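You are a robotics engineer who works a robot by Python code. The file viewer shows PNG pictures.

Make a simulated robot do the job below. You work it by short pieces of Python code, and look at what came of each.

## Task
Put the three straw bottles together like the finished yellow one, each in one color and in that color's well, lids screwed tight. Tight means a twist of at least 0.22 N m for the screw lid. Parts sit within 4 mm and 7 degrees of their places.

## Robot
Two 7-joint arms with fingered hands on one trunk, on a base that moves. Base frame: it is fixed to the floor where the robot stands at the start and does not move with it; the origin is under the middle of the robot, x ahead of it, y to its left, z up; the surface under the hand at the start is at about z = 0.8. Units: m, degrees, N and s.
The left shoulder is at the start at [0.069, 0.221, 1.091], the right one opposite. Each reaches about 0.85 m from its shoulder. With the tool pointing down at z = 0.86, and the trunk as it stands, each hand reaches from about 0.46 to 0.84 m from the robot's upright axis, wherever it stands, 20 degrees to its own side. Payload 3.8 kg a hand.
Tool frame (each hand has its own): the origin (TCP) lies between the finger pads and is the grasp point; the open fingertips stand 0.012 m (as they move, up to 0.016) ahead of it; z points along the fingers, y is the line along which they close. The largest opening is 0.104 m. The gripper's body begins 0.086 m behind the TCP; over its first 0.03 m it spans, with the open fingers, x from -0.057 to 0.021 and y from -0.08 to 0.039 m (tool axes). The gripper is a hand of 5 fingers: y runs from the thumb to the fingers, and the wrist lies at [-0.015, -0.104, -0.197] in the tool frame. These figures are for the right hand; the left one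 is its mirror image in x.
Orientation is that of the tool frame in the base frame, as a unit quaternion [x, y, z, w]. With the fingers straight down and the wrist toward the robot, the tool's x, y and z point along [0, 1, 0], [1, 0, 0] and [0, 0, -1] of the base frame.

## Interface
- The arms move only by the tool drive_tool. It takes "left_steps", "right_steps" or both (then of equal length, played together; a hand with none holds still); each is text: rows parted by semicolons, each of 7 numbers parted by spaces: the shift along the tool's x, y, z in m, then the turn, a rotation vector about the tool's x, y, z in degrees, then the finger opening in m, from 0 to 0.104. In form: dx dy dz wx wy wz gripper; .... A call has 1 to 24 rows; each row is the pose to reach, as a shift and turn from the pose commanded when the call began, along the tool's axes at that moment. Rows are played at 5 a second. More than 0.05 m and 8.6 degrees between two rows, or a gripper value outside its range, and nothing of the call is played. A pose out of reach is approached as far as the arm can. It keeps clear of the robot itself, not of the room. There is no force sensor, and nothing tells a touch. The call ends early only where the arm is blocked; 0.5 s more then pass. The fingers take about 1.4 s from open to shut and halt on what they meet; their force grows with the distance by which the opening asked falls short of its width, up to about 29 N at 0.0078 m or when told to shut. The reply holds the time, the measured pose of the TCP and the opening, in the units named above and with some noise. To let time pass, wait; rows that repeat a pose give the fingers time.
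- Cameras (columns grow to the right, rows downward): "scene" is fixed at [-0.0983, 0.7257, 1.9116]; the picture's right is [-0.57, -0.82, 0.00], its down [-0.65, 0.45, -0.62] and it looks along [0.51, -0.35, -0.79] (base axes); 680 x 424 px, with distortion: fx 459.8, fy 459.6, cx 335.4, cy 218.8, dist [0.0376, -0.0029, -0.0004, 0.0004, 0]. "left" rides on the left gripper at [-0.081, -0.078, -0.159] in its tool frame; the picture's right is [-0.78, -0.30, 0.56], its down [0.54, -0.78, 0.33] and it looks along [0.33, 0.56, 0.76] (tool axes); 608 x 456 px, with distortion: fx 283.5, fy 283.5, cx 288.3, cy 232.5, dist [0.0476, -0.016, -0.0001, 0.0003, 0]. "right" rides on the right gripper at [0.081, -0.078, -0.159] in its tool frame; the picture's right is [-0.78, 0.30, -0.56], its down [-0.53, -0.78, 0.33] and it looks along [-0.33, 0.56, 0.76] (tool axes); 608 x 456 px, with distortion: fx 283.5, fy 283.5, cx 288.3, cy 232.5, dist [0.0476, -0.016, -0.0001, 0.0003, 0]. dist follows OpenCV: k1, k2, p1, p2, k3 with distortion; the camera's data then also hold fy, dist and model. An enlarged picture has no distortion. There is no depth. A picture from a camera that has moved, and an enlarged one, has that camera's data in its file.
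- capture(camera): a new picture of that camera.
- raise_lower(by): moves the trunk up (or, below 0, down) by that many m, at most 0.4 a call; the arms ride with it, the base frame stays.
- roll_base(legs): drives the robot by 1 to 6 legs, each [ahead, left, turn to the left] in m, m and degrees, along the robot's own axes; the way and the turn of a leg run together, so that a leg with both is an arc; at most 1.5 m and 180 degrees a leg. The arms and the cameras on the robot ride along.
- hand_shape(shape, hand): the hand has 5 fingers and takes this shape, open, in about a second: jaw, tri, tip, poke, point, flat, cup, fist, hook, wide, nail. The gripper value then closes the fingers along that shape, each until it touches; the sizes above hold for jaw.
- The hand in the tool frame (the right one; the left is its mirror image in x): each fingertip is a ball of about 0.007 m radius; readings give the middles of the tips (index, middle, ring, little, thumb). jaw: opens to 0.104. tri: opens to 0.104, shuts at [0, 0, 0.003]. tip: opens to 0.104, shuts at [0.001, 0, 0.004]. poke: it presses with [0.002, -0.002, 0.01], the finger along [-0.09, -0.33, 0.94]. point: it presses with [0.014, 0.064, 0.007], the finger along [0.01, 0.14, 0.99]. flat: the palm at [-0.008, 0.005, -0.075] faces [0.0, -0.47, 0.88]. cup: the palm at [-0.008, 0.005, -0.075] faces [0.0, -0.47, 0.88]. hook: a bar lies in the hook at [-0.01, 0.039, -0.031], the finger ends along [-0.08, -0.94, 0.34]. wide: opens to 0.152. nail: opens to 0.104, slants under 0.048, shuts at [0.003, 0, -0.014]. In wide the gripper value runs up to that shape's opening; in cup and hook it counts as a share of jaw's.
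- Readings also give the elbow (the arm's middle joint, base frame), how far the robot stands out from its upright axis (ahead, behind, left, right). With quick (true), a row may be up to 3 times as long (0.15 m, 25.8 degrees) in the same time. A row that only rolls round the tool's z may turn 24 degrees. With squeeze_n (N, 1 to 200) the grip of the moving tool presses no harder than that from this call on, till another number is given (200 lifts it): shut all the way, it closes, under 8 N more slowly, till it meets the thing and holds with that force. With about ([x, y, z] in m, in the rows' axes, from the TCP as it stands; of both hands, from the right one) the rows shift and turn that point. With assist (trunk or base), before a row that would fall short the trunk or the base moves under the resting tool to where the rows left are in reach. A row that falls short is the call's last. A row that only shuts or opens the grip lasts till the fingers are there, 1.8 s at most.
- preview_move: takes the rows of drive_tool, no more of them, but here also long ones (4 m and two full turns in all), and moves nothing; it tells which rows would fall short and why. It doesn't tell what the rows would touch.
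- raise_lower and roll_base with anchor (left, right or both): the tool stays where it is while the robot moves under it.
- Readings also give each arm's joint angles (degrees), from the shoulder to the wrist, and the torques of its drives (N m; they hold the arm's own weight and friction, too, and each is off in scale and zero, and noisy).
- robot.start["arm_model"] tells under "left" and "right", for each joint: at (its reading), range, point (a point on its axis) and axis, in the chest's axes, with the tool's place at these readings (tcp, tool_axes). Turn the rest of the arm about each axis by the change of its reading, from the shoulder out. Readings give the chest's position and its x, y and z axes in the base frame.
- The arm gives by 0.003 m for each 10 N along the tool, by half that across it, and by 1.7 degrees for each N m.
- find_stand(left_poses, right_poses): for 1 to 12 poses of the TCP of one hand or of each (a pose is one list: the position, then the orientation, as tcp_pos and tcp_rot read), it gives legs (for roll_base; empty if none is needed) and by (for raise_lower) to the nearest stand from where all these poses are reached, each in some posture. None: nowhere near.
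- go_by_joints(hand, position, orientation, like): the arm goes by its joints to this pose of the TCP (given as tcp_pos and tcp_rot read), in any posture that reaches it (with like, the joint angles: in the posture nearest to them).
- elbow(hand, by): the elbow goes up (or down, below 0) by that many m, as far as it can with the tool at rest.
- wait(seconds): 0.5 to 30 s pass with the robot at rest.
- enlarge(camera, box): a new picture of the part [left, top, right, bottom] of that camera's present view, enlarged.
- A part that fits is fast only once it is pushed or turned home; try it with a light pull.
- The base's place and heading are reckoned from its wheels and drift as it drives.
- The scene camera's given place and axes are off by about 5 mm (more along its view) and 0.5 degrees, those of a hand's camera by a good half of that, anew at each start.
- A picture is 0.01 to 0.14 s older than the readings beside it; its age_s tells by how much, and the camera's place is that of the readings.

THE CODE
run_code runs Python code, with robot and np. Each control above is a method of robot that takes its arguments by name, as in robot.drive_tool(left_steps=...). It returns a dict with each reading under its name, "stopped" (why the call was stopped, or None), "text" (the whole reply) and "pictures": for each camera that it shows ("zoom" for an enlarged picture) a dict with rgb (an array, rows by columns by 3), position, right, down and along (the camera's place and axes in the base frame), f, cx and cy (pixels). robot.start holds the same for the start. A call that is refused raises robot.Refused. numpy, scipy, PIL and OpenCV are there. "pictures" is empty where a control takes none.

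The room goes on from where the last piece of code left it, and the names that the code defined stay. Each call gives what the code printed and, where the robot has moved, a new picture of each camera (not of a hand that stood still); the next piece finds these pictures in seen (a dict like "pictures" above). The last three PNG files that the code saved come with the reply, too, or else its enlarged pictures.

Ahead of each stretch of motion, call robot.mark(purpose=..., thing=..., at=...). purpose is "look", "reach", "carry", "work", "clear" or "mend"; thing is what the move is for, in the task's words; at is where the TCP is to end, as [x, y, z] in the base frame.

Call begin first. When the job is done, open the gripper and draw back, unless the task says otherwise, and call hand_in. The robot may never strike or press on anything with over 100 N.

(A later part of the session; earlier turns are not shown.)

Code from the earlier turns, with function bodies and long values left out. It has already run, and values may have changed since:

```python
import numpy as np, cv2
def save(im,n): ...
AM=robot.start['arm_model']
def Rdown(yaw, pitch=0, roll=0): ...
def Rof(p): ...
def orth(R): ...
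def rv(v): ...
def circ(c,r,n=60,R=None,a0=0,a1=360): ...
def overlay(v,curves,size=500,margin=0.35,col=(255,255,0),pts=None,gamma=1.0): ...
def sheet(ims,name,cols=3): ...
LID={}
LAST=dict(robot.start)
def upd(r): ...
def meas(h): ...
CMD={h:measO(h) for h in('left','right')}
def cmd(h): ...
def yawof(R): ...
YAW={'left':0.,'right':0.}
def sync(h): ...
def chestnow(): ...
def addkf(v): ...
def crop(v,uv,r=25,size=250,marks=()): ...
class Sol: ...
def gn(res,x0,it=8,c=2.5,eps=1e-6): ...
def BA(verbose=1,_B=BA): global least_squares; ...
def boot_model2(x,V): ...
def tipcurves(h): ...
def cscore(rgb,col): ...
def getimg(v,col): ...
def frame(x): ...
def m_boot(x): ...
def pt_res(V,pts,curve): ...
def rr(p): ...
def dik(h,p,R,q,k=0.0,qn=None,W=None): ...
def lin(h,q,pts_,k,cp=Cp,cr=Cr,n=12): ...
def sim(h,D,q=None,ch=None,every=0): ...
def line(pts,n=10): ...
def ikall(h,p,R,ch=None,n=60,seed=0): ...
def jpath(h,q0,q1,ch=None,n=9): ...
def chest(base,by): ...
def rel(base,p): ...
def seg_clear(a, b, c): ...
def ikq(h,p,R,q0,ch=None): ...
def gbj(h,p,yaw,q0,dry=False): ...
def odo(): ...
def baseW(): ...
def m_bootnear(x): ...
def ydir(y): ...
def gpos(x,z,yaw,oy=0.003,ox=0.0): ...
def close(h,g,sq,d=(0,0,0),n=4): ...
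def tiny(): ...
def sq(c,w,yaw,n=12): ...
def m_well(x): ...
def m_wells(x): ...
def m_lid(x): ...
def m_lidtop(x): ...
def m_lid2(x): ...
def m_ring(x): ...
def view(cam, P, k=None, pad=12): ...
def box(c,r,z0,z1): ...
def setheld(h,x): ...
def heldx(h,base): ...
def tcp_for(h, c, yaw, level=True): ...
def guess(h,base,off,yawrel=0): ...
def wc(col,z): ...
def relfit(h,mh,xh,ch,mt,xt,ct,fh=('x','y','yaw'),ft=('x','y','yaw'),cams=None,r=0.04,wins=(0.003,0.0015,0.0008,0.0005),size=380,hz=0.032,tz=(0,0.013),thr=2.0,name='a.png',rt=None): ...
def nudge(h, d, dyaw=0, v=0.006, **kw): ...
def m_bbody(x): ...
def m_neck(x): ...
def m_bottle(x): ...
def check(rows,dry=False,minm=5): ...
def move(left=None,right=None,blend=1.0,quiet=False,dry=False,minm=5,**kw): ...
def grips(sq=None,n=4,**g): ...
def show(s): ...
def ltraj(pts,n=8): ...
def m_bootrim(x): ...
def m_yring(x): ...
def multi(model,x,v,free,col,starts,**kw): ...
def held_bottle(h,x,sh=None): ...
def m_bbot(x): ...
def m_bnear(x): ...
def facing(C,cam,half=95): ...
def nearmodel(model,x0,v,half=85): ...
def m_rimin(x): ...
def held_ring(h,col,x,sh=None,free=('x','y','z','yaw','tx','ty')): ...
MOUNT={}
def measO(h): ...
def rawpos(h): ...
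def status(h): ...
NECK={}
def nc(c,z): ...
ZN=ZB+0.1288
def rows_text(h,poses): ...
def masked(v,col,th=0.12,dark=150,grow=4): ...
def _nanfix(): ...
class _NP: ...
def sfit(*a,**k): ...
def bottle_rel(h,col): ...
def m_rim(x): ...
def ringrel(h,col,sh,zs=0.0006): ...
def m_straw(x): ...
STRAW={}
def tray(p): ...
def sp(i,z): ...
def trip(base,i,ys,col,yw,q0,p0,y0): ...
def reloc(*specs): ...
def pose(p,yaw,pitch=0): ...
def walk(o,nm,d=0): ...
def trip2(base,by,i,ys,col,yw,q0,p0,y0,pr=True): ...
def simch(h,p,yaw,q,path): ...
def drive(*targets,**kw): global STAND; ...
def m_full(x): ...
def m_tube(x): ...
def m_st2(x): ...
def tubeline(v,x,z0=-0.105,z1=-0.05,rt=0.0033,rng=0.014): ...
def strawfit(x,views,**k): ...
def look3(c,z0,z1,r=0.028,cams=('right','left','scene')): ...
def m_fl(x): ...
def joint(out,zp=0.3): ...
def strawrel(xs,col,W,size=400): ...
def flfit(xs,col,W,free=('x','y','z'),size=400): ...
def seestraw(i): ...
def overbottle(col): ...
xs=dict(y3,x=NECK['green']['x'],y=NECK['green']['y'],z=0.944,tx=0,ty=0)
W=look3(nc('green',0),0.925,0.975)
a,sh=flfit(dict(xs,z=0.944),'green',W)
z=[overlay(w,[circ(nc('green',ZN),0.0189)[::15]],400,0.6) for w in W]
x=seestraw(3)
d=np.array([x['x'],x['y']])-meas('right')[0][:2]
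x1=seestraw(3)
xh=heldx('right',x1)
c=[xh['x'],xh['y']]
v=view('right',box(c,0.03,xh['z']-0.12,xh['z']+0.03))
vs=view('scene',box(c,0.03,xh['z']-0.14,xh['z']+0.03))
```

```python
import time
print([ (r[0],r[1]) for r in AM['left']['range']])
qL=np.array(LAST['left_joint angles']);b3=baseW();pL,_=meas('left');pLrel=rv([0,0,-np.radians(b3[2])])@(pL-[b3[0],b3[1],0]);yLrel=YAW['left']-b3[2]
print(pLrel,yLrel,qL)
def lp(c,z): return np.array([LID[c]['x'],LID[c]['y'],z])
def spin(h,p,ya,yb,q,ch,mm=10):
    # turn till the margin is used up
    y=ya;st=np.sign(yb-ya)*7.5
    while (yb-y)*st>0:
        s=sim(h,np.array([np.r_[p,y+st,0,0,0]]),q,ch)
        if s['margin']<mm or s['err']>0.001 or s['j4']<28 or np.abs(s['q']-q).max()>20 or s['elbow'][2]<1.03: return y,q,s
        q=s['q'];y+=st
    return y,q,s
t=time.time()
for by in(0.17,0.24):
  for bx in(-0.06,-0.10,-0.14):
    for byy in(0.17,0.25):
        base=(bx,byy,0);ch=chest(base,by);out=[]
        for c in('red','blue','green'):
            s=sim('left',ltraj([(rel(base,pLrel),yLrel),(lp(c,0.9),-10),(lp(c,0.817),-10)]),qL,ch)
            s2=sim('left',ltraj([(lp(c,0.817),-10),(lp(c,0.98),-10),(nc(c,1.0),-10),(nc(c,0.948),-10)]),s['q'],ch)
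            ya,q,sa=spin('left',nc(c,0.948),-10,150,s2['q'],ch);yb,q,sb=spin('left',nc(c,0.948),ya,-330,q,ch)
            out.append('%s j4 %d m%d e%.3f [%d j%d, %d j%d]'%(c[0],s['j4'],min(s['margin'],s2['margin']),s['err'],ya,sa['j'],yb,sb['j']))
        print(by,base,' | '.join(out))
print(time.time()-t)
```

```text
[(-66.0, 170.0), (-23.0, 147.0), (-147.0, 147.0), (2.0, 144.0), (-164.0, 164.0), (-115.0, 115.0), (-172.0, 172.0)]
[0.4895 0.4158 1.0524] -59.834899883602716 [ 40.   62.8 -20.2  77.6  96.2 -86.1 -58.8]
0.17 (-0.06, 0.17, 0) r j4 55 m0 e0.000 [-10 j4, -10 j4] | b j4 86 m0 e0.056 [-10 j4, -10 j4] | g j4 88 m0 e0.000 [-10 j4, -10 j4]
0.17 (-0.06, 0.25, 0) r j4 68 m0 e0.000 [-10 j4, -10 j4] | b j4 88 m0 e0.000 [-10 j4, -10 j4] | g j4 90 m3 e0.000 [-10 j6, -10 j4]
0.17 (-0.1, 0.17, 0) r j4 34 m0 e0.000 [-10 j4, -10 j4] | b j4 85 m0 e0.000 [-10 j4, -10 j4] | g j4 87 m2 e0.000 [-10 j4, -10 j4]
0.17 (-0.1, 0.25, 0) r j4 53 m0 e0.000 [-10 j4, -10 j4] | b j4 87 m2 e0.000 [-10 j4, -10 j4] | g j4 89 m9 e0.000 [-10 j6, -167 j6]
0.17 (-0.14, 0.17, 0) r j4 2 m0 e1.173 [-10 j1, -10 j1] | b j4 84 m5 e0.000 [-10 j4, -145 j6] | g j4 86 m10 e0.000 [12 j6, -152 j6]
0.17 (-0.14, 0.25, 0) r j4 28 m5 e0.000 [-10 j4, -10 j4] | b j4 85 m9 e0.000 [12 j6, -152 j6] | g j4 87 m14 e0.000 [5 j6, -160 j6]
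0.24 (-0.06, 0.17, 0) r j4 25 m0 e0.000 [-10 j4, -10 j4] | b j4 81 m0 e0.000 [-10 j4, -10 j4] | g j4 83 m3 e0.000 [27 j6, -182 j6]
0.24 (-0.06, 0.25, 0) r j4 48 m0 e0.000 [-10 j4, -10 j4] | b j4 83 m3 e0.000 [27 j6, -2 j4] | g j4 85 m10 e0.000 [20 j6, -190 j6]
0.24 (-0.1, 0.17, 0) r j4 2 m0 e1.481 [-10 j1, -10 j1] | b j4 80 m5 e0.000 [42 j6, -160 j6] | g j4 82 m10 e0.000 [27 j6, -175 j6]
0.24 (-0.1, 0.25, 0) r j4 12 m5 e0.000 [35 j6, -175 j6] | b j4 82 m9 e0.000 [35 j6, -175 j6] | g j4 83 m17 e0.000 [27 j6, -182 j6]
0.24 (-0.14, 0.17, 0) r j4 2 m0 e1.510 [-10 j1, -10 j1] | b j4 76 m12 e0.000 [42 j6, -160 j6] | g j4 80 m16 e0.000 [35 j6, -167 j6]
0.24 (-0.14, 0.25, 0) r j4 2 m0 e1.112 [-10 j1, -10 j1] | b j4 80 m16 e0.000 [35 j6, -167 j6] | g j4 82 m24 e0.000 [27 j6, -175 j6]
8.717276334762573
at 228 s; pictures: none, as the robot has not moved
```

```python
t=time.time()
for by,base in((0.17,(-0.10,0.25,0)),(0.24,(-0.09,0.25,0)),(0.17,(-0.12,0.33,0)),(0.17,(-0.14,0.40,0))):
    ch=chest(base,by)
    for c in('red','green'):
        S=ikall('left',nc(c,0.948),Rdown(-70),ch,n=40)
        S=[S[i] for i in np.unique(np.linspace(0,len(S)-1,5).astype(int))]
        print(by,base,c)
        for q,m,el in S:
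            ya,qa,sa=spin('left',nc(c,0.948),-70,150,q,ch,8);yb,qb,sb=spin('left',nc(c,0.948),ya,-330,qa,ch,8)
            print('   ',q.round().astype(int),el.round(2),'[%d j%d, %d j%d]'%(ya,sa['j'],yb,sb['j']),qa.round().astype(int),qb.round().astype(int))
print(time.time()-t)
```

```text
0.17 (-0.1, 0.25, 0) red
    [   0    7    7  127   46 -108  -55] [-0.06  0.51  0.98] [-70 j6, -70 j6] [   0    7    7  127   46 -108  -55] [   0    7    7  127   46 -108  -55]
    [ -1  35  -3 127  64 -87 -40] [-0.06  0.64  1.03] [-55 j4, -122 j6] [ -7  33  -1 132  54 -83 -27] [  22   37  -21  108   83 -107  -80]
    [  7  62 -20 127  78 -63 -32] [-0.04  0.73  1.13] [-47 j4, -145 j6] [ -2  64 -17 135  58 -57  -1] [  38   44  -43  102   93 -108  -96]
    [ 46  77 -65 127  87 -46 -29] [-0.01  0.75  1.22] [-47 j4, -167 j6] [ 43  81 -66 135  61 -42  11] [  61   46  -72   99  102 -105 -114]
    [  91   78 -112  127   93  -37  -29] [0.01 0.75 1.26] [-47 j4, -235 j7] [  89   81 -113  135   60  -36   16] [  94   34 -113  107   96 -104 -162]
0.17 (-0.1, 0.25, 0) green
    [   2   -8  -20  123   21 -100  -43] [-0.05  0.42  0.98] [-70 j2, -70 j6] [   2   -8  -20  123   21 -100  -43] [   2   -8  -20  123   21 -100  -43]
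    [ 18  22 -37 123  43 -83 -17] [0.02 0.56 1.01] [-70 j4, -70 j4] [ 18  22 -37 123  43 -83 -17] [ 18  22 -37 123  43 -83 -17]
    [ 26  30 -46 123  48 -76 -10] [0.05 0.6  1.04] [-55 j4, -160 j6] [ 22  29 -46 127  34 -78   6] [  52   15  -60   87   88 -107  -93]
    [ 49  42 -70 123  57 -60   3] [0.1  0.65 1.12] [5 j6, -182 j6] [  37   22  -70  126    5 -107   77] [  69   13  -81   81  101 -105 -112]
    [ 112   31 -133  123   58  -20   40] [0.17 0.61 1.34] [27 j6, -77 j3] [  80   16 -104  119   44 -106  131] [ 115   29 -136  120   77  -14   18]
0.24 (-0.09, 0.25, 0) red
    [  -8    3    8  120   40 -100  -66] [-0.09  0.49  1.05] [-25 j2, -92 j6] [-22 -14   6 133  12 -79 -38] [  -1   10    3  112   50 -107  -78]
    [ -8  35  -7 120  61 -77 -47] [-0.08  0.64  1.1 ] [42 j2, -137 j6] [-23 -13 -16 128 -46 -82  45] [  23   36  -32   98   79 -106  -99]
    [  2  59 -27 120  73 -56 -38] [-0.04  0.72  1.18] [57 j6, -160 j6] [  -9    7  -28  124  -36 -106   74] [  38   40  -53   94   86 -107 -114]
    [ 45  73 -77 120  83 -37 -32] [0.01 0.74 1.27] [42 j6, -205 j6] [  25   46  -65  128    6 -106  106] [  66   37  -91   94   90 -106 -145]
    [  81   72 -116  120   88  -27  -31] [0.04 0.74 1.31] [50 j6, -235 j7] [  52   48  -91  126   24 -107  129] [  87   29 -120  101   92  -95 -163]
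0.24 (-0.09, 0.25, 0) green
    [ -3   2 -24 116  26 -85 -42] [-0.07  0.47  1.05] [-17 j2, -130 j6] [-21 -13 -30 122 -22 -71   0] [  22    6  -33   92   56 -106  -84]
    [ 11  24 -41 116  40 -72 -22] [-0.    0.57  1.08] [42 j2, -160 j6] [ -8 -14 -43 106 -54 -99  70] [  42   12  -58   80   77 -105 -101]
    [ 20  32 -51 116  45 -65 -14] [0.03 0.61 1.1 ] [42 j6, -175 j6] [   1   -6  -49  106  -43 -107   78] [  51   11  -70   76   84 -105 -112]
    [ 50  42 -83 116  52 -48   5] [0.11 0.65 1.19] [20 j6, -235 j6] [  27   18  -72  114   -6 -106   88] [  73    0 -103   74   90 -107 -157]
    [  93   32 -129  116   45  -23   41] [0.18 0.61 1.34] [27 j6, -77 j3] [  57   17  -97  112   23 -107  121] [  97   29 -132  114   59  -16   25]
0.17 (-0.12, 0.33, 0) red
    [   4   -1   -4  124   34 -105  -51] [-0.06  0.54  0.98] [-70 j6, -70 j6] [   4   -1   -4  124   34 -105  -51] [   4   -1   -4  124   34 -105  -51]
    [ 11  32 -21 124  56 -83 -29] [-0.03  0.7   1.03] [-70 j4, -130 j6] [ 11  32 -21 124  56 -83 -29] [  34   28  -35  100   81 -106  -80]
    [ 23  49 -37 124  65 -68 -21] [-0.    0.76  1.09] [-2 j4, -152 j6] [ 13  34 -41 136   6 -93  49] [  50   31  -55   93   92 -107  -96]
    [ 48  60 -65 124  73 -53 -14] [0.03 0.79 1.16] [20 j6, -175 j6] [  36   38  -64  132   10 -107   86] [  66   30  -76   89  101 -106 -114]
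    [-58 134  33 124  93 -13  -6] [0.1  0.75 1.36] [-70 j1, -70 j1] [-58 134  33 124  93 -13  -6] [-58 134  33 124  93 -13  -6]
0.17 (-0.12, 0.33, 0) green
    [ 13  -6 -33 111  21 -92 -30] [-0.02  0.5   0.99] [-70 j2, -70 j2] [ 13  -6 -33 111  21 -92 -30] [ 13  -6 -33 111  21 -92 -30]
    [ 26  10 -46 111  36 -82 -13] [0.04 0.58 1.01] [-70 j4, -70 j6] [ 26  10 -46 111  36 -82 -13] [ 26  10 -46 111  36 -82 -13]
    [ 38  20 -58 111  45 -73  -3] [0.08 0.63 1.05] [-32 j6, -167 j6] [ 31  14 -60 116  13 -86  36] [  62   -1  -68   65   90 -105 -102]
    [ 53  26 -73 111  52 -63   7] [0.12 0.65 1.1 ] [5 j6, -182 j6] [  42    7  -74  110    4 -107   78] [  71   -5  -81   59   99 -106 -116]
    [  81   28 -100  111   62  -44   22] [0.17 0.66 1.21] [12 j6, -205 j6] [  67    8  -92  107   29 -105  106] [  81  -12  -99   54  110 -106 -138]
0.17 (-0.14, 0.4, 0) red
    [ 10   2 -17 117  33 -97 -40] [-0.05  0.62  0.99] [-70 j6, -70 j6] [ 10   2 -17 117  33 -97 -40] [ 10   2 -17 117  33 -97 -40]
    [ 21  24 -33 117  49 -83 -23] [-0.01  0.73  1.02] [-70 j4, -137 j6] [ 21  24 -33 117  49 -83 -23] [  44   17  -44   88   79 -106  -83]
    [ 29  34 -43 117  56 -74 -16] [0.02 0.77 1.06] [-32 j4, -152 j6] [ 22  29 -44 126  22 -81  24] [  54   18  -57   82   89 -106  -94]
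    [ 51  46 -67 117  65 -58  -7] [0.06 0.81 1.13] [12 j6, -175 j6] [  40   26  -67  122    9 -106   80] [  69   17  -78   76  101 -106 -114]
    [ 104   41 -125  117   79  -25    9] [0.12 0.8  1.3 ] [35 j6, -70 j3] [  80   21 -101  115   44 -106  129] [ 106   40 -128  117   80  -23   10]
0.17 (-0.14, 0.4, 0) green
    [ 19 -15 -37  97  17 -86 -27] [-0.01  0.53  1.01] [-70 j2, -70 j2] [ 19 -15 -37  97  17 -86 -27] [ 19 -15 -37  97  17 -86 -27]
    [ 31  -2 -49  97  32 -80 -13] [0.04 0.59 1.03] [-70 j2, -145 j2] [ 31  -2 -49  97  32 -80 -13] [  56  -14  -52   54   71 -100  -88]
    [ 42   6 -60  97  41 -73  -3] [0.08 0.63 1.06] [12 j6, -152 j2] [  33  -14  -64   89  -15 -106   72] [ 64 -14 -64  48  85 -97 -95]
    [ 58  13 -76  97  52 -62   9] [0.13 0.66 1.11] [12 j6, -152 j2] [  48   -8  -76   89    6 -107   87] [ 70 -11 -76  48  98 -92 -95]
    [  83   13 -102   97   66  -42   23] [0.17 0.66 1.22] [27 j6, -160 j2] [  70  -12  -93   82   36 -107  117] [  78  -15  -92   41  115  -90 -106]
9.795955896377563
at 228 s; pictures: none, as the robot has not moved
```

```python
move(right=[dict(p=[0.69,-0.59,1.09],yaw=-28,v=0.03),dict(p=[0.61,-0.53,1.09],yaw=-18),dict(p=[0.53,-0.40,1.09],yaw=10),dict(p=[0.49,-0.26,1.095],yaw=45)],blend=1.2)
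r=upd(robot.raise_lower(by=0.07,anchor='both'));print(r['stopped'],r['trunk travel left (down, up)'],r['chest position'])
for h in('left','right'): sync(h)
drive((-0.09,0.25,0.0))
for h in('left','right'): status(h)
```

```text
right p [ 0.4895 -0.2589  1.0932] yaw 45.0 tilt [-0.3 -0.3] err [-0.5  1.1 -1.8] raw [ 1.2  2.1 -2.5] g 0.0078 
   q [83, 66, -77, 114, 73, -61, 25] tq [14.36, 1.94, 6.42, -1.22, -0.13, 0.65, 0.14]
None [-0.418, 0.038] [-0.0682, -0.253, 1.3475]
[[0.0413, 0.4923, -19.9]] None base [-0.0832  0.2496 -1.097 ] [] 237.5
left p [0.4135 0.654  1.0532] yaw -61.2 tilt [ 0.2 -0.2] err [0. 0. 0.] raw [ 0.1  1.4 -0.4] g 0.0655 
   q [34, 59, -23, 72, 94, -80, -65] tq [15.49, 10.82, 6.46, 3.39, 0.4, 0.5, 0.02]
right p [0.4074 0.038  1.0915] yaw 23.6 tilt [-0.4 -0.2] err [0. 0. 0.] raw [-0.6 -0.4  1.4] g 0.0053 
   q [76, 65, -83, 111, 66, -52, 27] tq [14.8, 2.22, 6.51, 0.0, -0.09, 0.62, 0.17]
at 238 s; pictures: scene, right, left
```

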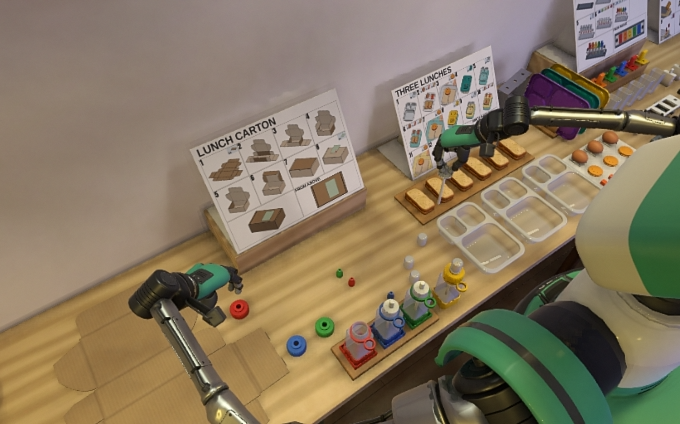

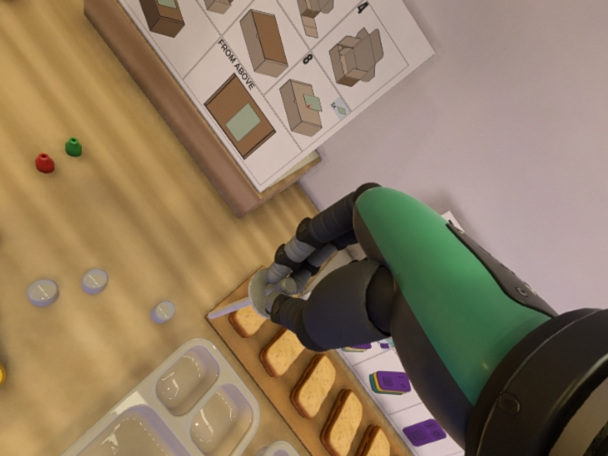

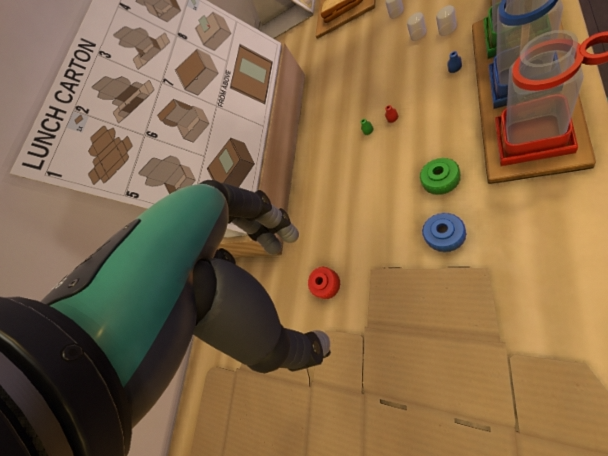

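```python
reloc(('left',[0,0,300,220]),('right',[130,0,440,200]))
def sync(h,n=5):
    P=[];Rs=[]
    for i in range(n):
        v=robot.capture(camera=h)['pictures'][h];R=orth(Rof(v))@MOUNT[h][1].T;P.append(np.array(v['position'])-R@MOUNT[h][0]);Rs.append(R)
    CMD[h]=(np.mean(P,0),orth(np.mean(Rs,0)));y=yawof(cmd(h)[1]);YAW[h]=y+360*round((YAW[h]-y)/360)
    return np.std(P,0)*1e3
print(sync('left'),sync('right'))
move(right=[dict(p=[0.37,0.27,1.10],yaw=55),dict(p=nc('red',1.098)+[0.04,-0.02,0],yaw=75),dict(p=nc('red',1.093),v=0.02)],blend=1.5)
y2,ns=overbottle('red')
```

```text
left [139, 0]
right [57, 0]
stand [ 0.0009 -0.001 ] 0.18 base [-0.0836  0.246  -0.7244] rms 0.31
[0. 0. 0.] [0. 0. 0.]
right p [0.2461 0.423  1.0944] yaw 75.0 tilt [-0.5 -0.4] err [1.  0.  1.4] raw [-0.1 -0.5  2.4] g 0.0058 
   q [78, 12, -88, 105, 66, -56, 19] tq [15.58, -0.49, 6.29, 0.44, -0.22, 0.52, 0.18]
scores [np.float64(24.7), np.float64(10.9), np.float64(24.7)]
[ 0.2477  0.4236 -1.5197  3.1156] [-2.6  0.3 -4.6  3.7  1.7  1.   3.3  0.5]
x 0.2473±0.0, y 0.4241±0.0 | inl 35/91
right
x 0.2458±0.1, y 0.4220±0.1 | inl 24/82
left
x 0.2446±0.0, y 0.4200±0.1 | inl 20/82
scene
x 0.2456±0.1, y 0.4233±0.1 | inl 27/82
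at 241 s; pictures: scene, right, a.png
```

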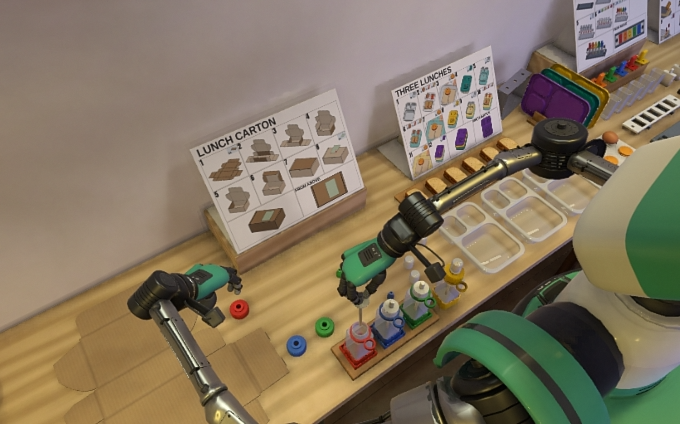

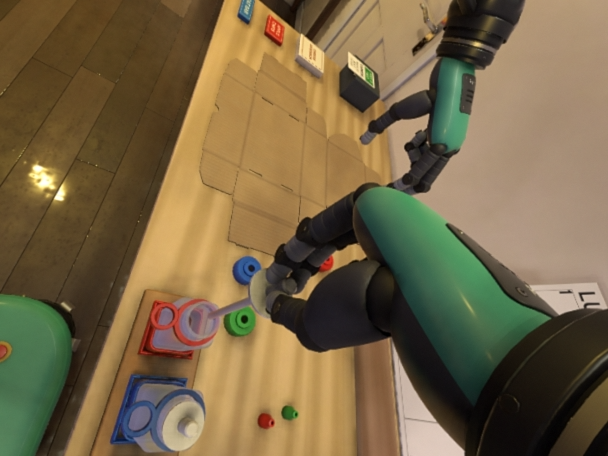

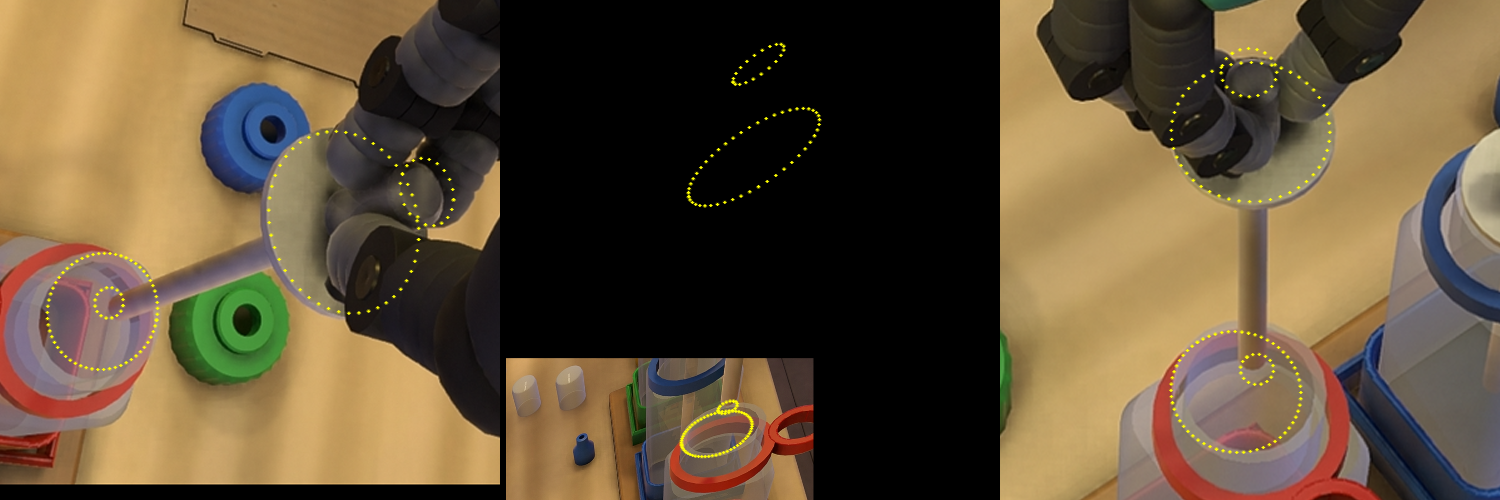

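```python
xh=heldx('right',dict(x1,rf=0.018,tf=0.0015));W=look3([xh['x'],xh['y']],0.93,xh['z']+0.03,0.03);ns=[]
st=[dict(x=a*0.002,y=b*0.002) for a in(-2,-1,0,1) for b in(-2,-1,0,1)]
for w in W:
    n=multi(m_neck,NECK['red'],w,['x','y'],None,st,win=(0.0015,0.001,0.0006));ns.append(sfit(m_neck,n,[w],['x','y'],None,(0.0006,)))
M=[masked(w,'green',dark=170,grow=2) for w in W]
y=sfit(m_fl,dict(xh,z=xh['z']-0.002),[M[0],M[2]],['x','y','z'],None,(0.003,0.002,0.001,0.0006))
y2=strawfit(y,[W[0],W[2]],z0=-0.10,z1=-0.06)
sheet([overlay(w,m_full(y2)+[circ([n['x'],n['y'],ZN],0.0159)],600,0.2) for w,n in list(zip(W,ns))[::2]],'a.png')
```

```text
x 0.2442±0.0, y 0.4192±0.0 | inl 70/82
x 0.2416±0.0, y 0.4188±0.0 | inl 79/82
x 0.2440±0.0, y 0.4205±0.0 | inl 70/82
x 0.2466±0.1, y 0.4237±0.0, z 1.0736±0.1 | inl 77/182
scores [np.float64(24.4), np.float64(24.8)]
[ 0.2463  0.4237 -1.5777  1.4821] [-0.   0.  -0.5  1.   0.4  0.6]
at 241 s; pictures: a.png
```

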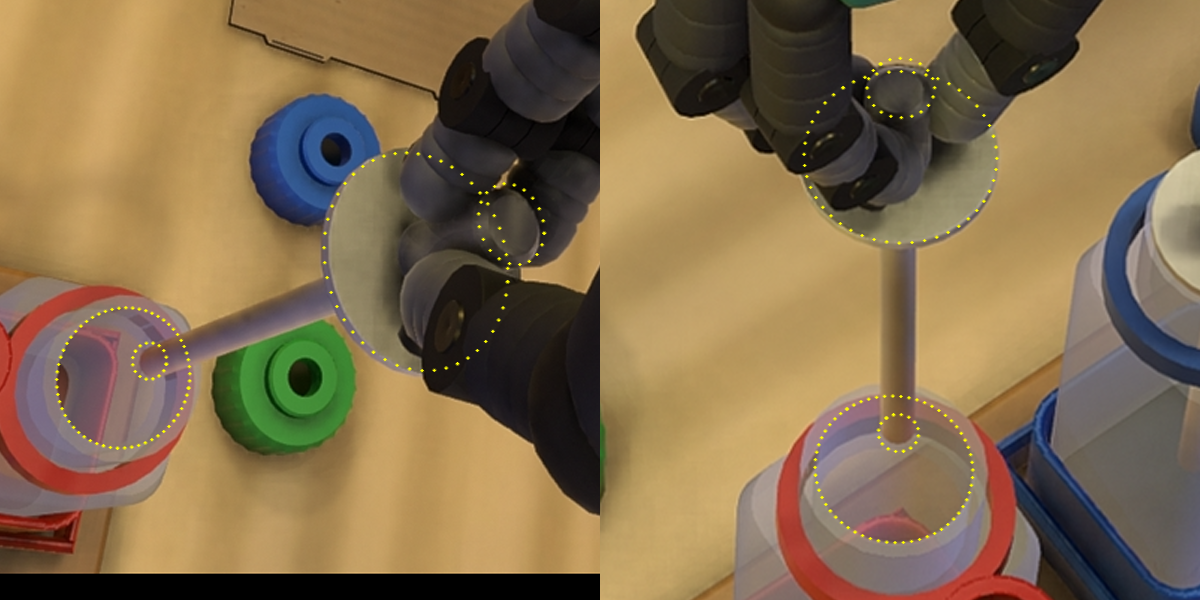

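```python
NECK['red'].update(x=0.2441,y=0.4196)
y2=dict(y2,z=y2['z']-0.001);setheld('right',y2)
e=np.array([-0.0005,-0.0005,0])
a=tcp_for('right',nc('red',1.055)+e,75);b=tcp_for('right',nc('red',0.958)+e,75)
move(right=[dict(a,v=0.012,w=2.5),dict(b,v=0.022)])
xh=heldx('right',y2);W=look3([xh['x'],xh['y']],0.925,0.99)
y3=sfit(m_fl,xh,[masked(w,'red',th=0.3,dark=170,grow=2) for w in W],['x','y','z'],None,(0.002,0.001,0.0006))
s=strawrel(y3,'red',W,500)
```

```text
in hand [ 0.1  0.6 21.8] axis [-1.4  2.4] yaw rel 30.2
right p [0.2436 0.4175 0.9834] yaw 75.1 tilt [-2.5 -1.6] err [ 0.8 -0.3  3.7] raw [0.4 0.4 2. ] g 0.0058 
   q [67, 13, -97, 100, 51, -45, 20] tq [14.88, -1.29, 5.74, 2.16, -0.17, 0.7, 0.19]
x 0.2445±0.0, y 0.4185±0.0, z 0.9627±0.1 | inl 72/273
right
x 0.2446±0.0, y 0.4184±0.0 | inl 39/55
x 0.2450±0.0, y 0.4201±0.0 | inl 30/32
    [0.46 1.64] [0.61 0.35]
left
x 0.2439±0.1, y 0.4178±0.1 | inl 14/55
x 0.2445±0.1, y 0.4205±0.1 | inl 9/32
    [0.55 2.68] [-0.23 -1.06]
scene
x 0.2445±0.1, y 0.4187±0.1 | inl 29/55
x 0.2440±0.1, y 0.4205±0.1 | inl 32/32
    [-0.48  1.76] [ 0.36 -0.32]
joint: shift mm [0.33 1.82] held higher by 0.61
at 243 s; pictures: scene, right, a.png
```

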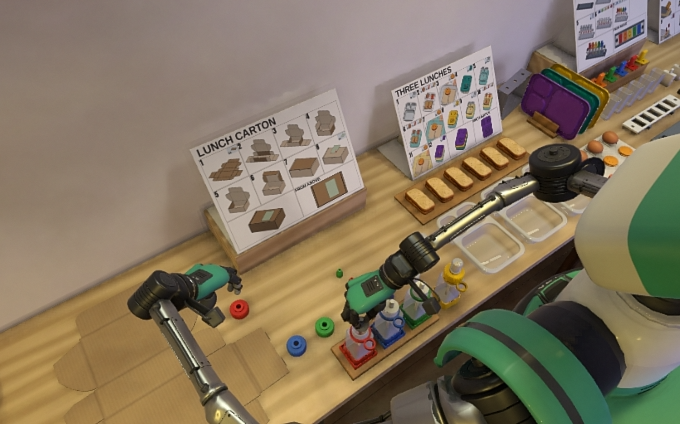

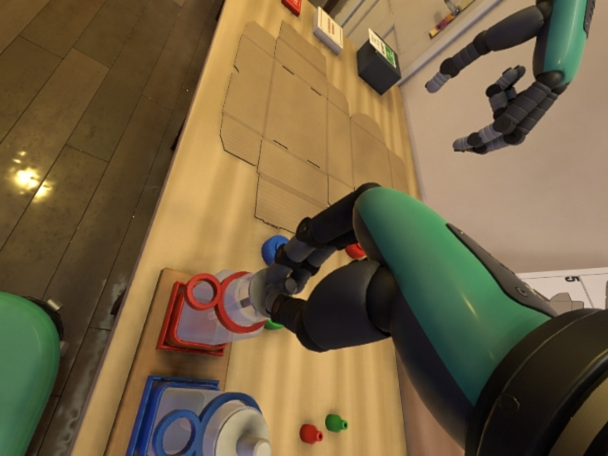

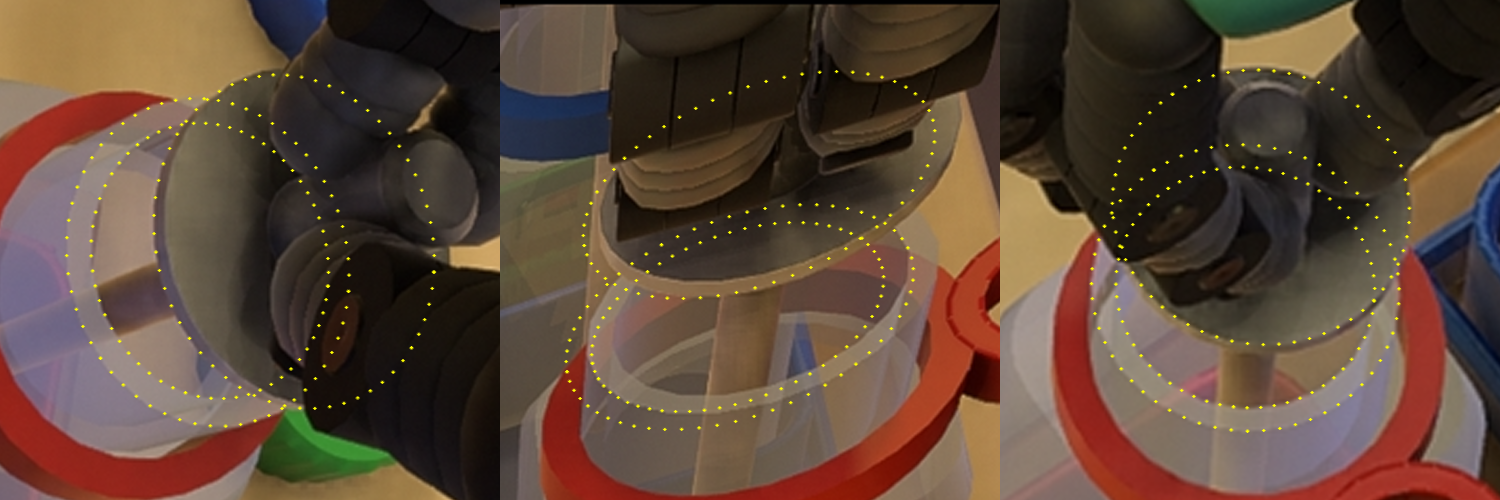

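```python
nudge('right',[-0.0001,0.0017,-0.0192],v=0.004)
NECK['red'].update(x=0.2445,y=0.4203)
xs=dict(y3,x=NECK['red']['x'],y=NECK['red']['y'],z=0.944,tx=0,ty=0)
W=look3([xs['x'],xs['y']],0.925,0.975)
a,sh=flfit(xs,'red',W[::2])
sheet([overlay(w,[circ(nc('red',ZN),0.0189)[::15]],500,0.5) for w in W],'a.png')
```

```text
right p [0.2412 0.4217 0.9639] yaw 75.1 tilt [-2.6 -1.6] err [-1.4  2.2  3.4] raw [-1.2  2.3  4. ] g 0.006 
   q [65, 12, -98, 97, 50, -43, 19] tq [14.34, -1.65, 5.02, 2.36, -0.07, 0.47, 0.24]
x 0.2448±0.1, y 0.4206±0.1, z 0.9421±0.2 | inl 31/182
at 245 s; pictures: scene, right, a.png
```

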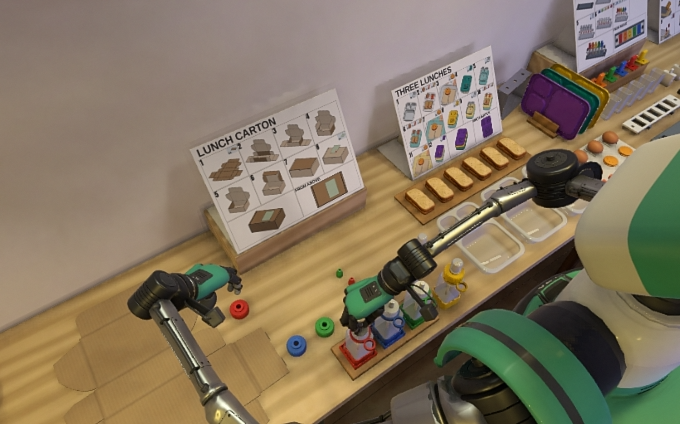

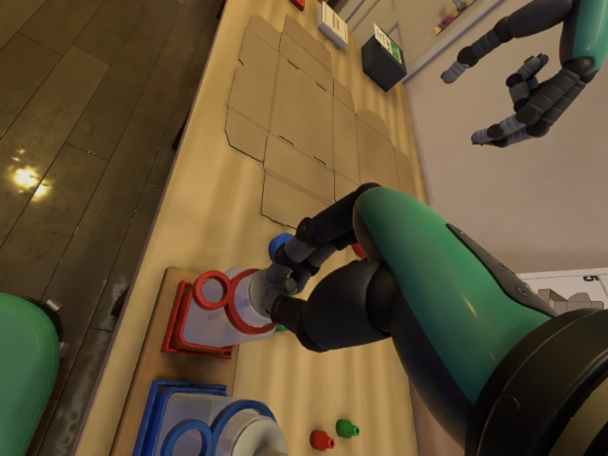

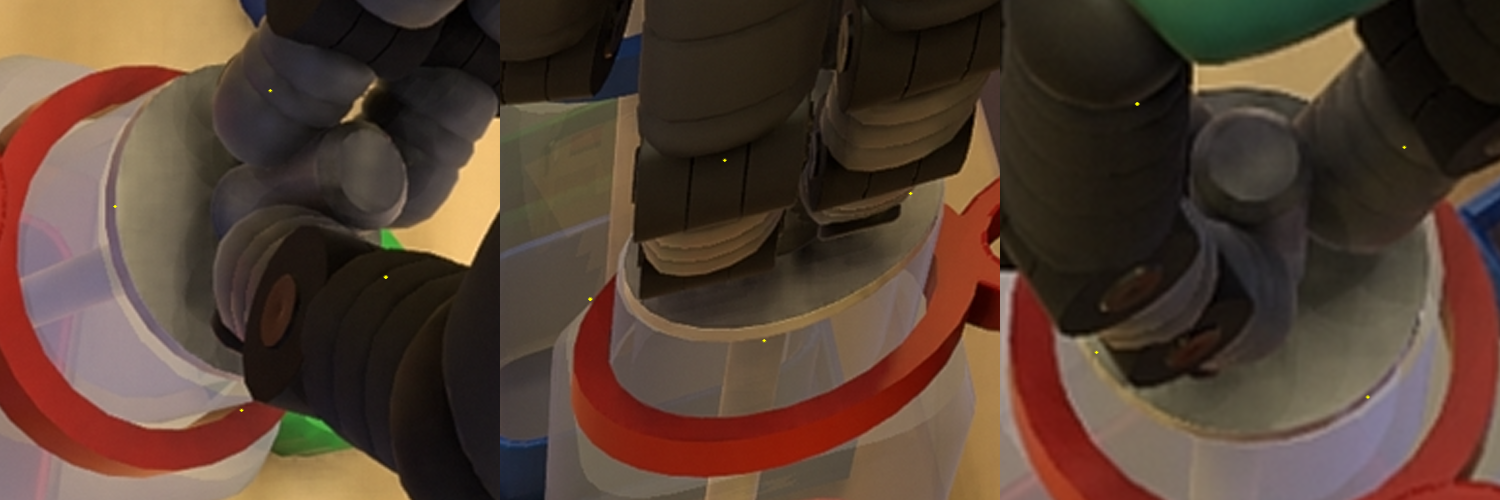

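```python
robot.mark(purpose='clear',thing='third straw',at=[0.36,-0.01,1.06])
grips(right=0.034,n=3)
move(right=[dict(d=[0,0,0.035],v=0.015),dict(p=[0.29,0.36,1.04],yaw=75,tilt=(0,0),g=0.036),dict(p=[0.36,-0.01,1.06],yaw=92)],blend=1.3)
W=look3(nc('blue',0),0.90,0.975,0.12,cams=('right','scene'))
save(W[0],'a.png');save(W[1],'b.png')
```

```text
right p [0.242  0.4211 0.9625] yaw 75.2 tilt [-2.6 -1.5] err [-0.7  1.6  1.9] raw [-0.4 -0.2  2.6] g 0.0328 
   q [65, 12, -98, 97, 50, -43, 19] tq [15.4, -1.85, 5.7, 1.92, -0.04, 0.61, 0.17]
right p [ 0.3614 -0.0082  1.0624] yaw 92.1 tilt [0.2 0.1] err [1.4 1.8 2.4] raw [0.9 2.7 2.5] g 0.0334 
   q [72, 63, -81, 89, 118, -71, -75] tq [15.73, 2.91, 5.98, -0.23, 0.7, 0.01, 0.24]
at 251 s; pictures: scene, right, a.png, b.png
```

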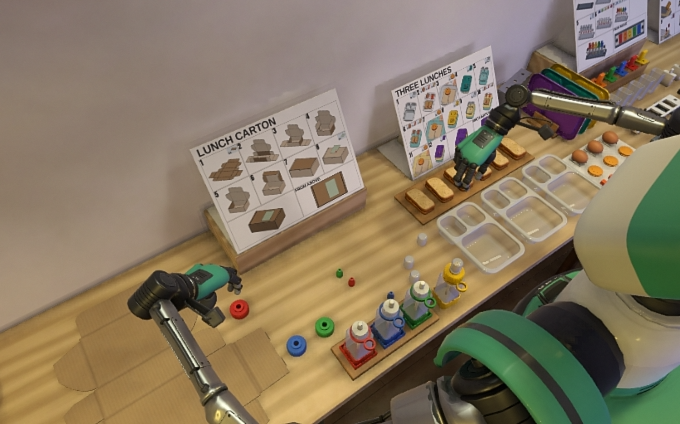

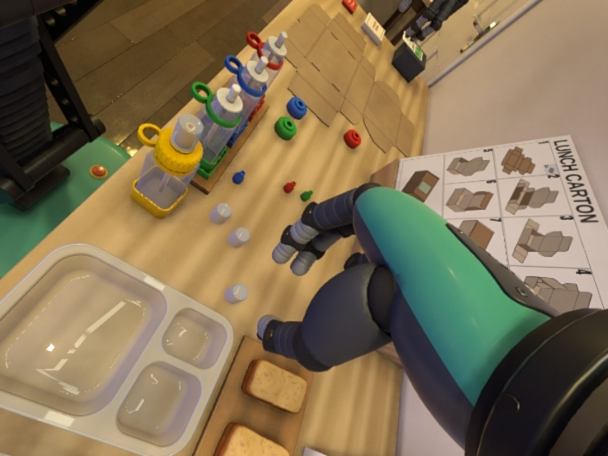

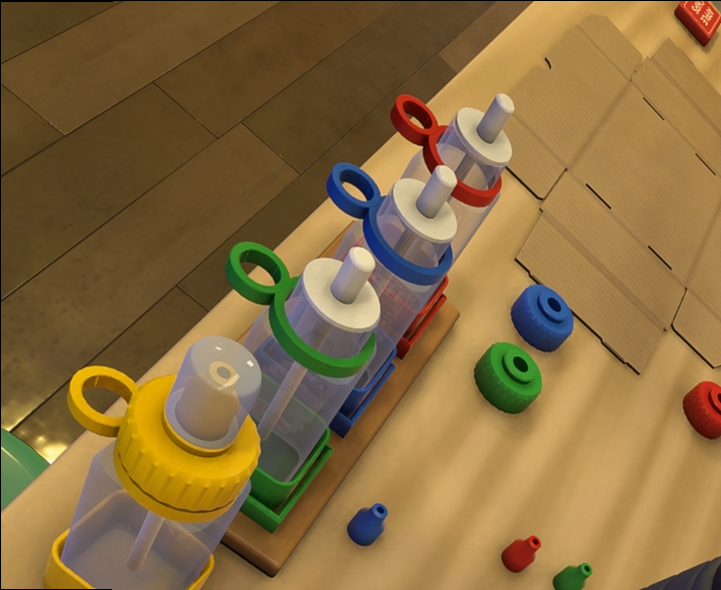

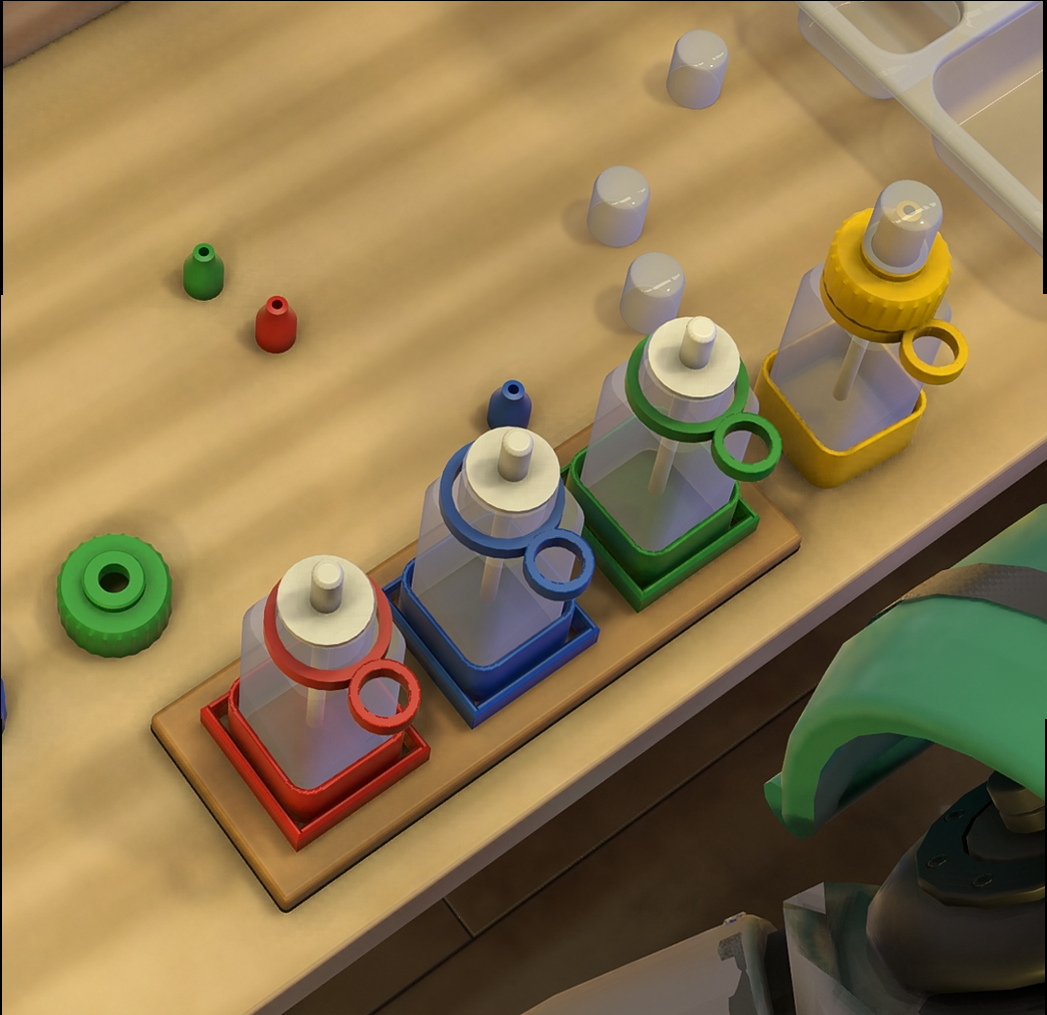

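```python
ch=chestnow();print(ch[0],LAST['trunk travel left (down, up)'])
f=lambda s:'m%d j%d e%.3f j4 %d st %d ez %.2f q%s'%(s['margin'],s['j'],s['err'],s['j4'],s['step'],s['ezmin'],s['q'].round().astype(int).tolist())
S=ikall('left',lp('red',0.88),Rdown(10),ch,n=80)
S=[s for s in S if s[0][0]>20 and s[0][2]<0]
for q,m,el in S[::max(1,len(S)//8)]:
    print(q.round().astype(int),el.round(2),round(m))
    s=sim('left',ltraj([(lp('red',0.88),10),(lp('red',0.817),10)]),q,ch);print('    pick',f(s))
    s2=sim('left',ltraj([(lp('red',0.817),10),(lp('red',0.9)+[-0.03,-0.02,0],10),(nc('red',1.0)+[0.06,0.04,0],10),(nc('red',1.0),10),(nc('red',0.948),10)]),s['q'],ch);print('    set ',f(s2))
    ya,qa,sa=spin('left',nc('red',0.948),10,150,s2['q'],ch,8);yb,qb,sb=spin('left',nc('red',0.948),ya,-330,qa,ch,8)
    print('    [%d j%d, %d j%d]'%(ya,sa['j'],yb,sb['j']),qa.round().astype(int),qb.round().astype(int))
```

```text
[-0.1125  0.2479  1.3473] [-0.417, 0.039]
[ 28  19  -2  60  15 -51   4] [0.09 0.56 1.12] 42
    pick m39 j2 e0.000 j4 42 st 10 ez 1.12 q[32, 16, -3, 42, 16, -38, 1]
    set  m2 j4 e0.000 j4 56 st 11 ez 1.06 q[-24, 14, -14, 135, -12, -75, 32]
    [70 j2, -147 j6] [-15 -13 -19 120 -55 -99  71] [  28   40  -41   97   83 -105 -106]
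[ 29  24 -11  60  20 -50  11] [0.09 0.58 1.12] 47
    pick m40 j4 e0.000 j4 42 st 10 ez 1.13 q[33, 20, -13, 42, 21, -37, 7]
    set  m2 j4 e0.000 j4 56 st 11 ez 1.08 q[-21, 26, -19, 135, -9, -78, 43]
    [70 j6, -155 j6] [ -11   -2  -24  120  -46 -107   78] [  34   42  -49   96   85 -105 -111]
[ 30  30 -22  60  26 -48  17] [0.09 0.6  1.14] 53
    pick m40 j4 e0.000 j4 42 st 10 ez 1.14 q[34, 24, -24, 42, 26, -36, 12]
    set  m2 j4 e0.000 j4 56 st 11 ez 1.11 q[-14, 39, -27, 135, -4, -79, 56]
    [55 j6, -162 j6] [  -8   16  -31  125  -30 -107   80] [  39   42  -56   94   87 -105 -116]
[ 33  34 -32  60  31 -46  23] [0.09 0.62 1.15] 57
    pick m40 j4 e0.000 j4 42 st 10 ez 1.15 q[36, 27, -33, 42, 31, -34, 17]
    set  m2 j4 e0.000 j4 56 st 11 ez 1.14 q[-6, 49, -36, 135, -1, -79, 67]
    [47 j6, -170 j6] [  -2   28  -38  128  -17 -107   86] [  45   42  -64   94   89 -105 -121]
[ 34  36 -35  60  32 -45  25] [0.09 0.62 1.16] 58
    pick m40 j4 e0.000 j4 42 st 10 ez 1.15 q[37, 28, -37, 42, 33, -33, 19]
    set  m2 j4 e0.000 j4 56 st 11 ez 1.15 q[-2, 52, -40, 135, 1, -79, 70]
    [40 j6, -177 j6] [   0   35  -41  130  -12 -103   85] [  48   41  -68   94   88 -107 -126]
[ 38  39 -45  60  36 -42  29] [0.1  0.63 1.17] 58
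    pick m40 j4 e0.000 j4 42 st 10 ez 1.16 q[40, 31, -46, 42, 38, -32, 24]
    set  m2 j4 e0.000 j4 56 st 11 ez 1.16 q[8, 58, -50, 135, 3, -79, 77]
    [40 j6, -185 j6] [   8   42  -49  130   -5 -104   94] [  53   41  -75   94   89 -107 -131]
[ 47  44 -64  60  44 -38  38] [0.11 0.65 1.2 ] 58
    pick m40 j4 e0.000 j4 42 st 10 ez 1.18 q[46, 35, -65, 42, 46, -28, 32]
    set  m2 j4 e0.000 j4 56 st 11 ez 1.19 q[27, 63, -70, 135, 7, -78, 88]
    [40 j6, -215 j6] [  25   49  -67  130    6 -104  107] [  67   37  -94   97   86 -107 -150]
[ 52  46 -75  60  47 -35  43] [0.12 0.65 1.22] 58
    pick m40 j4 e0.000 j4 42 st 10 ez 1.19 q[50, 36, -76, 42, 50, -26, 37]
    set  m2 j4 e0.000 j4 56 st 11 ez 1.20 q[37, 64, -81, 135, 8, -78, 92]
    [40 j6, -237 j7] [  34   52  -76  130   11 -103  113] [  75   35 -106  103   81 -105 -164]
[ 64  46 -96  60  53 -29  51] [0.13 0.66 1.25] 51
    pick m40 j4 e0.000 j4 42 st 10 ez 1.21 q[58, 36, -97, 42, 59, -21, 46]
    set  m2 j4 e0.000 j4 56 st 11 ez 1.23 q[58, 64, -102, 135, 11, -76, 100]
    [47 j6, -237 j7] [  52   50  -93  128   22 -105  129] [  88   30 -121  103   91  -94 -163]
at 251 s; pictures: none, as the robot has not moved
```

```python
gbj('left',lp('red',0.885)+[-0.003,0,0],10,[57,46,-84,60,50,-33,46],dry=True)
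q=ikq('left',lp('red',0.885),Rdown(10),[57,46,-84,60,50,-33,46])
s=sim('left',ltraj([(lp('red',0.885),10),(lp('red',0.817),10)]),q,ch);print('    pick',f(s))
for y0 in(35,42):
  s2=sim('left',ltraj([(lp('red',0.817),10),(lp('red',0.89)+[-0.03,-0.02,0],15),(nc('red',0.995)+[0.06,0.04,0],y0),(nc('red',0.995),y0),(nc('red',0.948),y0)]),s['q'],ch);print('    set ',f(s2))
  s3=sim('left',ltraj([(nc('red',0.948),y0),(nc('red',0.946),-235)]),s2['q'],ch,every=3);print(f(s3))
```

```text
[ 57.  48. -84.  62.  49. -34.  47.]
  tcp [0.41 0.66 1.05] z [-0.  0. -1.] elbow [0.05 0.71 1.23]
  tcp [0.43 0.65 1.  ] z [-0.16  0.04 -0.99] elbow [0.06 0.7  1.23]
  tcp [0.44 0.64 0.96] z [-0.23  0.06 -0.97] elbow [0.08 0.69 1.23]
  tcp [0.47 0.63 0.92] z [-0.21  0.05 -0.98] elbow [0.09 0.68 1.23]
  tcp [0.49 0.62 0.9 ] z [-0.12  0.04 -0.99] elbow [0.11 0.67 1.23]
  tcp [0.51 0.61 0.89] z [ 0.  0. -1.] elbow [0.12 0.66 1.23]
    pick m40 j4 e0.000 j4 42 st 11 ez 1.20 q[53, 36, -85, 42, 54, -24, 40]
    set  m7 j4 e0.000 j4 56 st 11 ez 1.21 q[46, 54, -88, 131, 14, -98, 115]
   0 [ 0.244  0.42   0.948 27.286] [ 47  58 -90 133  13 -92 110] m 11 elbow [0.07 0.7  1.22]
   3 [0.244 0.42  0.948 4.143] [ 50  67 -94 135  10 -71  92] m 9 elbow [0.04 0.72 1.25]
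   6 [  0.244   0.42    0.948 -19.   ] [ 53  74 -96 134  15 -49  70] m 10 elbow [0.02 0.74 1.28]
   9 [  0.244   0.42    0.947 -42.143] [  61   77 -101  129   36  -32   34] m 15 elbow [0.02 0.74 1.3 ]
   12 [  0.244   0.42    0.947 -65.286] [  72   75 -108  122   78  -27  -20] m 22 elbow [0.03 0.74 1.31]
   15 [  0.244   0.42    0.947 -88.429] [  73   70 -107  114  106  -38  -62] m 30 elbow [0.05 0.73 1.3 ]
   18 [   0.244    0.42     0.947 -111.571] [  73   63 -104  106  115  -54  -85] m 38 elbow [0.08 0.71 1.29]
   21 [   0.244    0.42     0.947 -134.714] [  74   55 -103   99  116  -68 -102] m 44 elbow [0.11 0.69 1.29]
   24 [   0.244    0.42     0.947 -157.857] [  75   48 -104   95  113  -80 -117] m 35 elbow [0.14 0.66 1.28]
   27 [   0.244    0.42     0.946 -181.   ] [  77   42 -106   93  107  -89 -131] m 26 elbow [0.16 0.64 1.28]
   30 [   0.244    0.42     0.946 -204.143] [  79   37 -109   95  100  -95 -144] m 20 elbow [0.18 0.62 1.29]
   33 [   0.244    0.42     0.946 -227.286] [  81   33 -113  100   91  -98 -158] m 14 elbow [0.19 0.6  1.29]
m9 j4 e0.000 j4 93 st 19 ez 1.22 q[82, 33, -114, 102, 88, -99, -162]
    set  m7 j6 e0.000 j4 56 st 11 ez 1.21 q[46, 52, -87, 129, 17, -103, 121]
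   0 [ 0.244  0.42   0.948 34.306] [ 47  55 -89 131  15 -97 115] m 13 elbow [0.08 0.69 1.22]
   3 [ 0.244  0.42   0.948 11.222] [ 50  64 -94 135  10 -78  98] m 9 elbow [0.05 0.72 1.25]
   6 [  0.244   0.42    0.948 -11.861] [ 53  72 -96 135  12 -56  78] m 9 elbow [0.03 0.74 1.27]
   9 [  0.244   0.42    0.947 -34.944] [  59   77 -100  131   27  -36   48] m 13 elbow [0.02 0.74 1.29]
   12 [  0.244   0.42    0.947 -58.028] [  70   76 -108  125   64  -26   -2] m 19 elbow [0.02 0.74 1.3 ]
   15 [  0.244   0.42    0.947 -81.111] [  74   72 -109  117  100  -33  -51] m 27 elbow [0.05 0.73 1.31]
   18 [   0.244    0.42     0.947 -104.194] [  74   65 -106  109  113  -48  -79] m 35 elbow [0.07 0.72 1.3 ]
   21 [   0.244    0.42     0.947 -127.278] [  74   58 -104  101  116  -63  -97] m 43 elbow [0.11 0.7  1.29]
   24 [   0.244    0.42     0.947 -150.361] [  75   50 -105   96  114  -76 -112] m 39 elbow [0.13 0.67 1.29]
   27 [   0.244    0.42     0.946 -173.444] [  77   43 -106   94  110  -86 -126] m 29 elbow [0.16 0.64 1.29]
   30 [   0.244    0.42     0.946 -196.528] [  79   38 -109   94  103  -93 -140] m 22 elbow [0.17 0.62 1.29]
   33 [   0.244    0.42     0.946 -219.611] [  81   34 -112   98   95  -97 -153] m 18 elbow [0.19 0.6  1.29]
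m9 j4 e0.000 j4 93 st 19 ez 1.22 q[82, 32, -115, 102, 88, -98, -162]
at 251 s; pictures: none, as the robot has not moved
```

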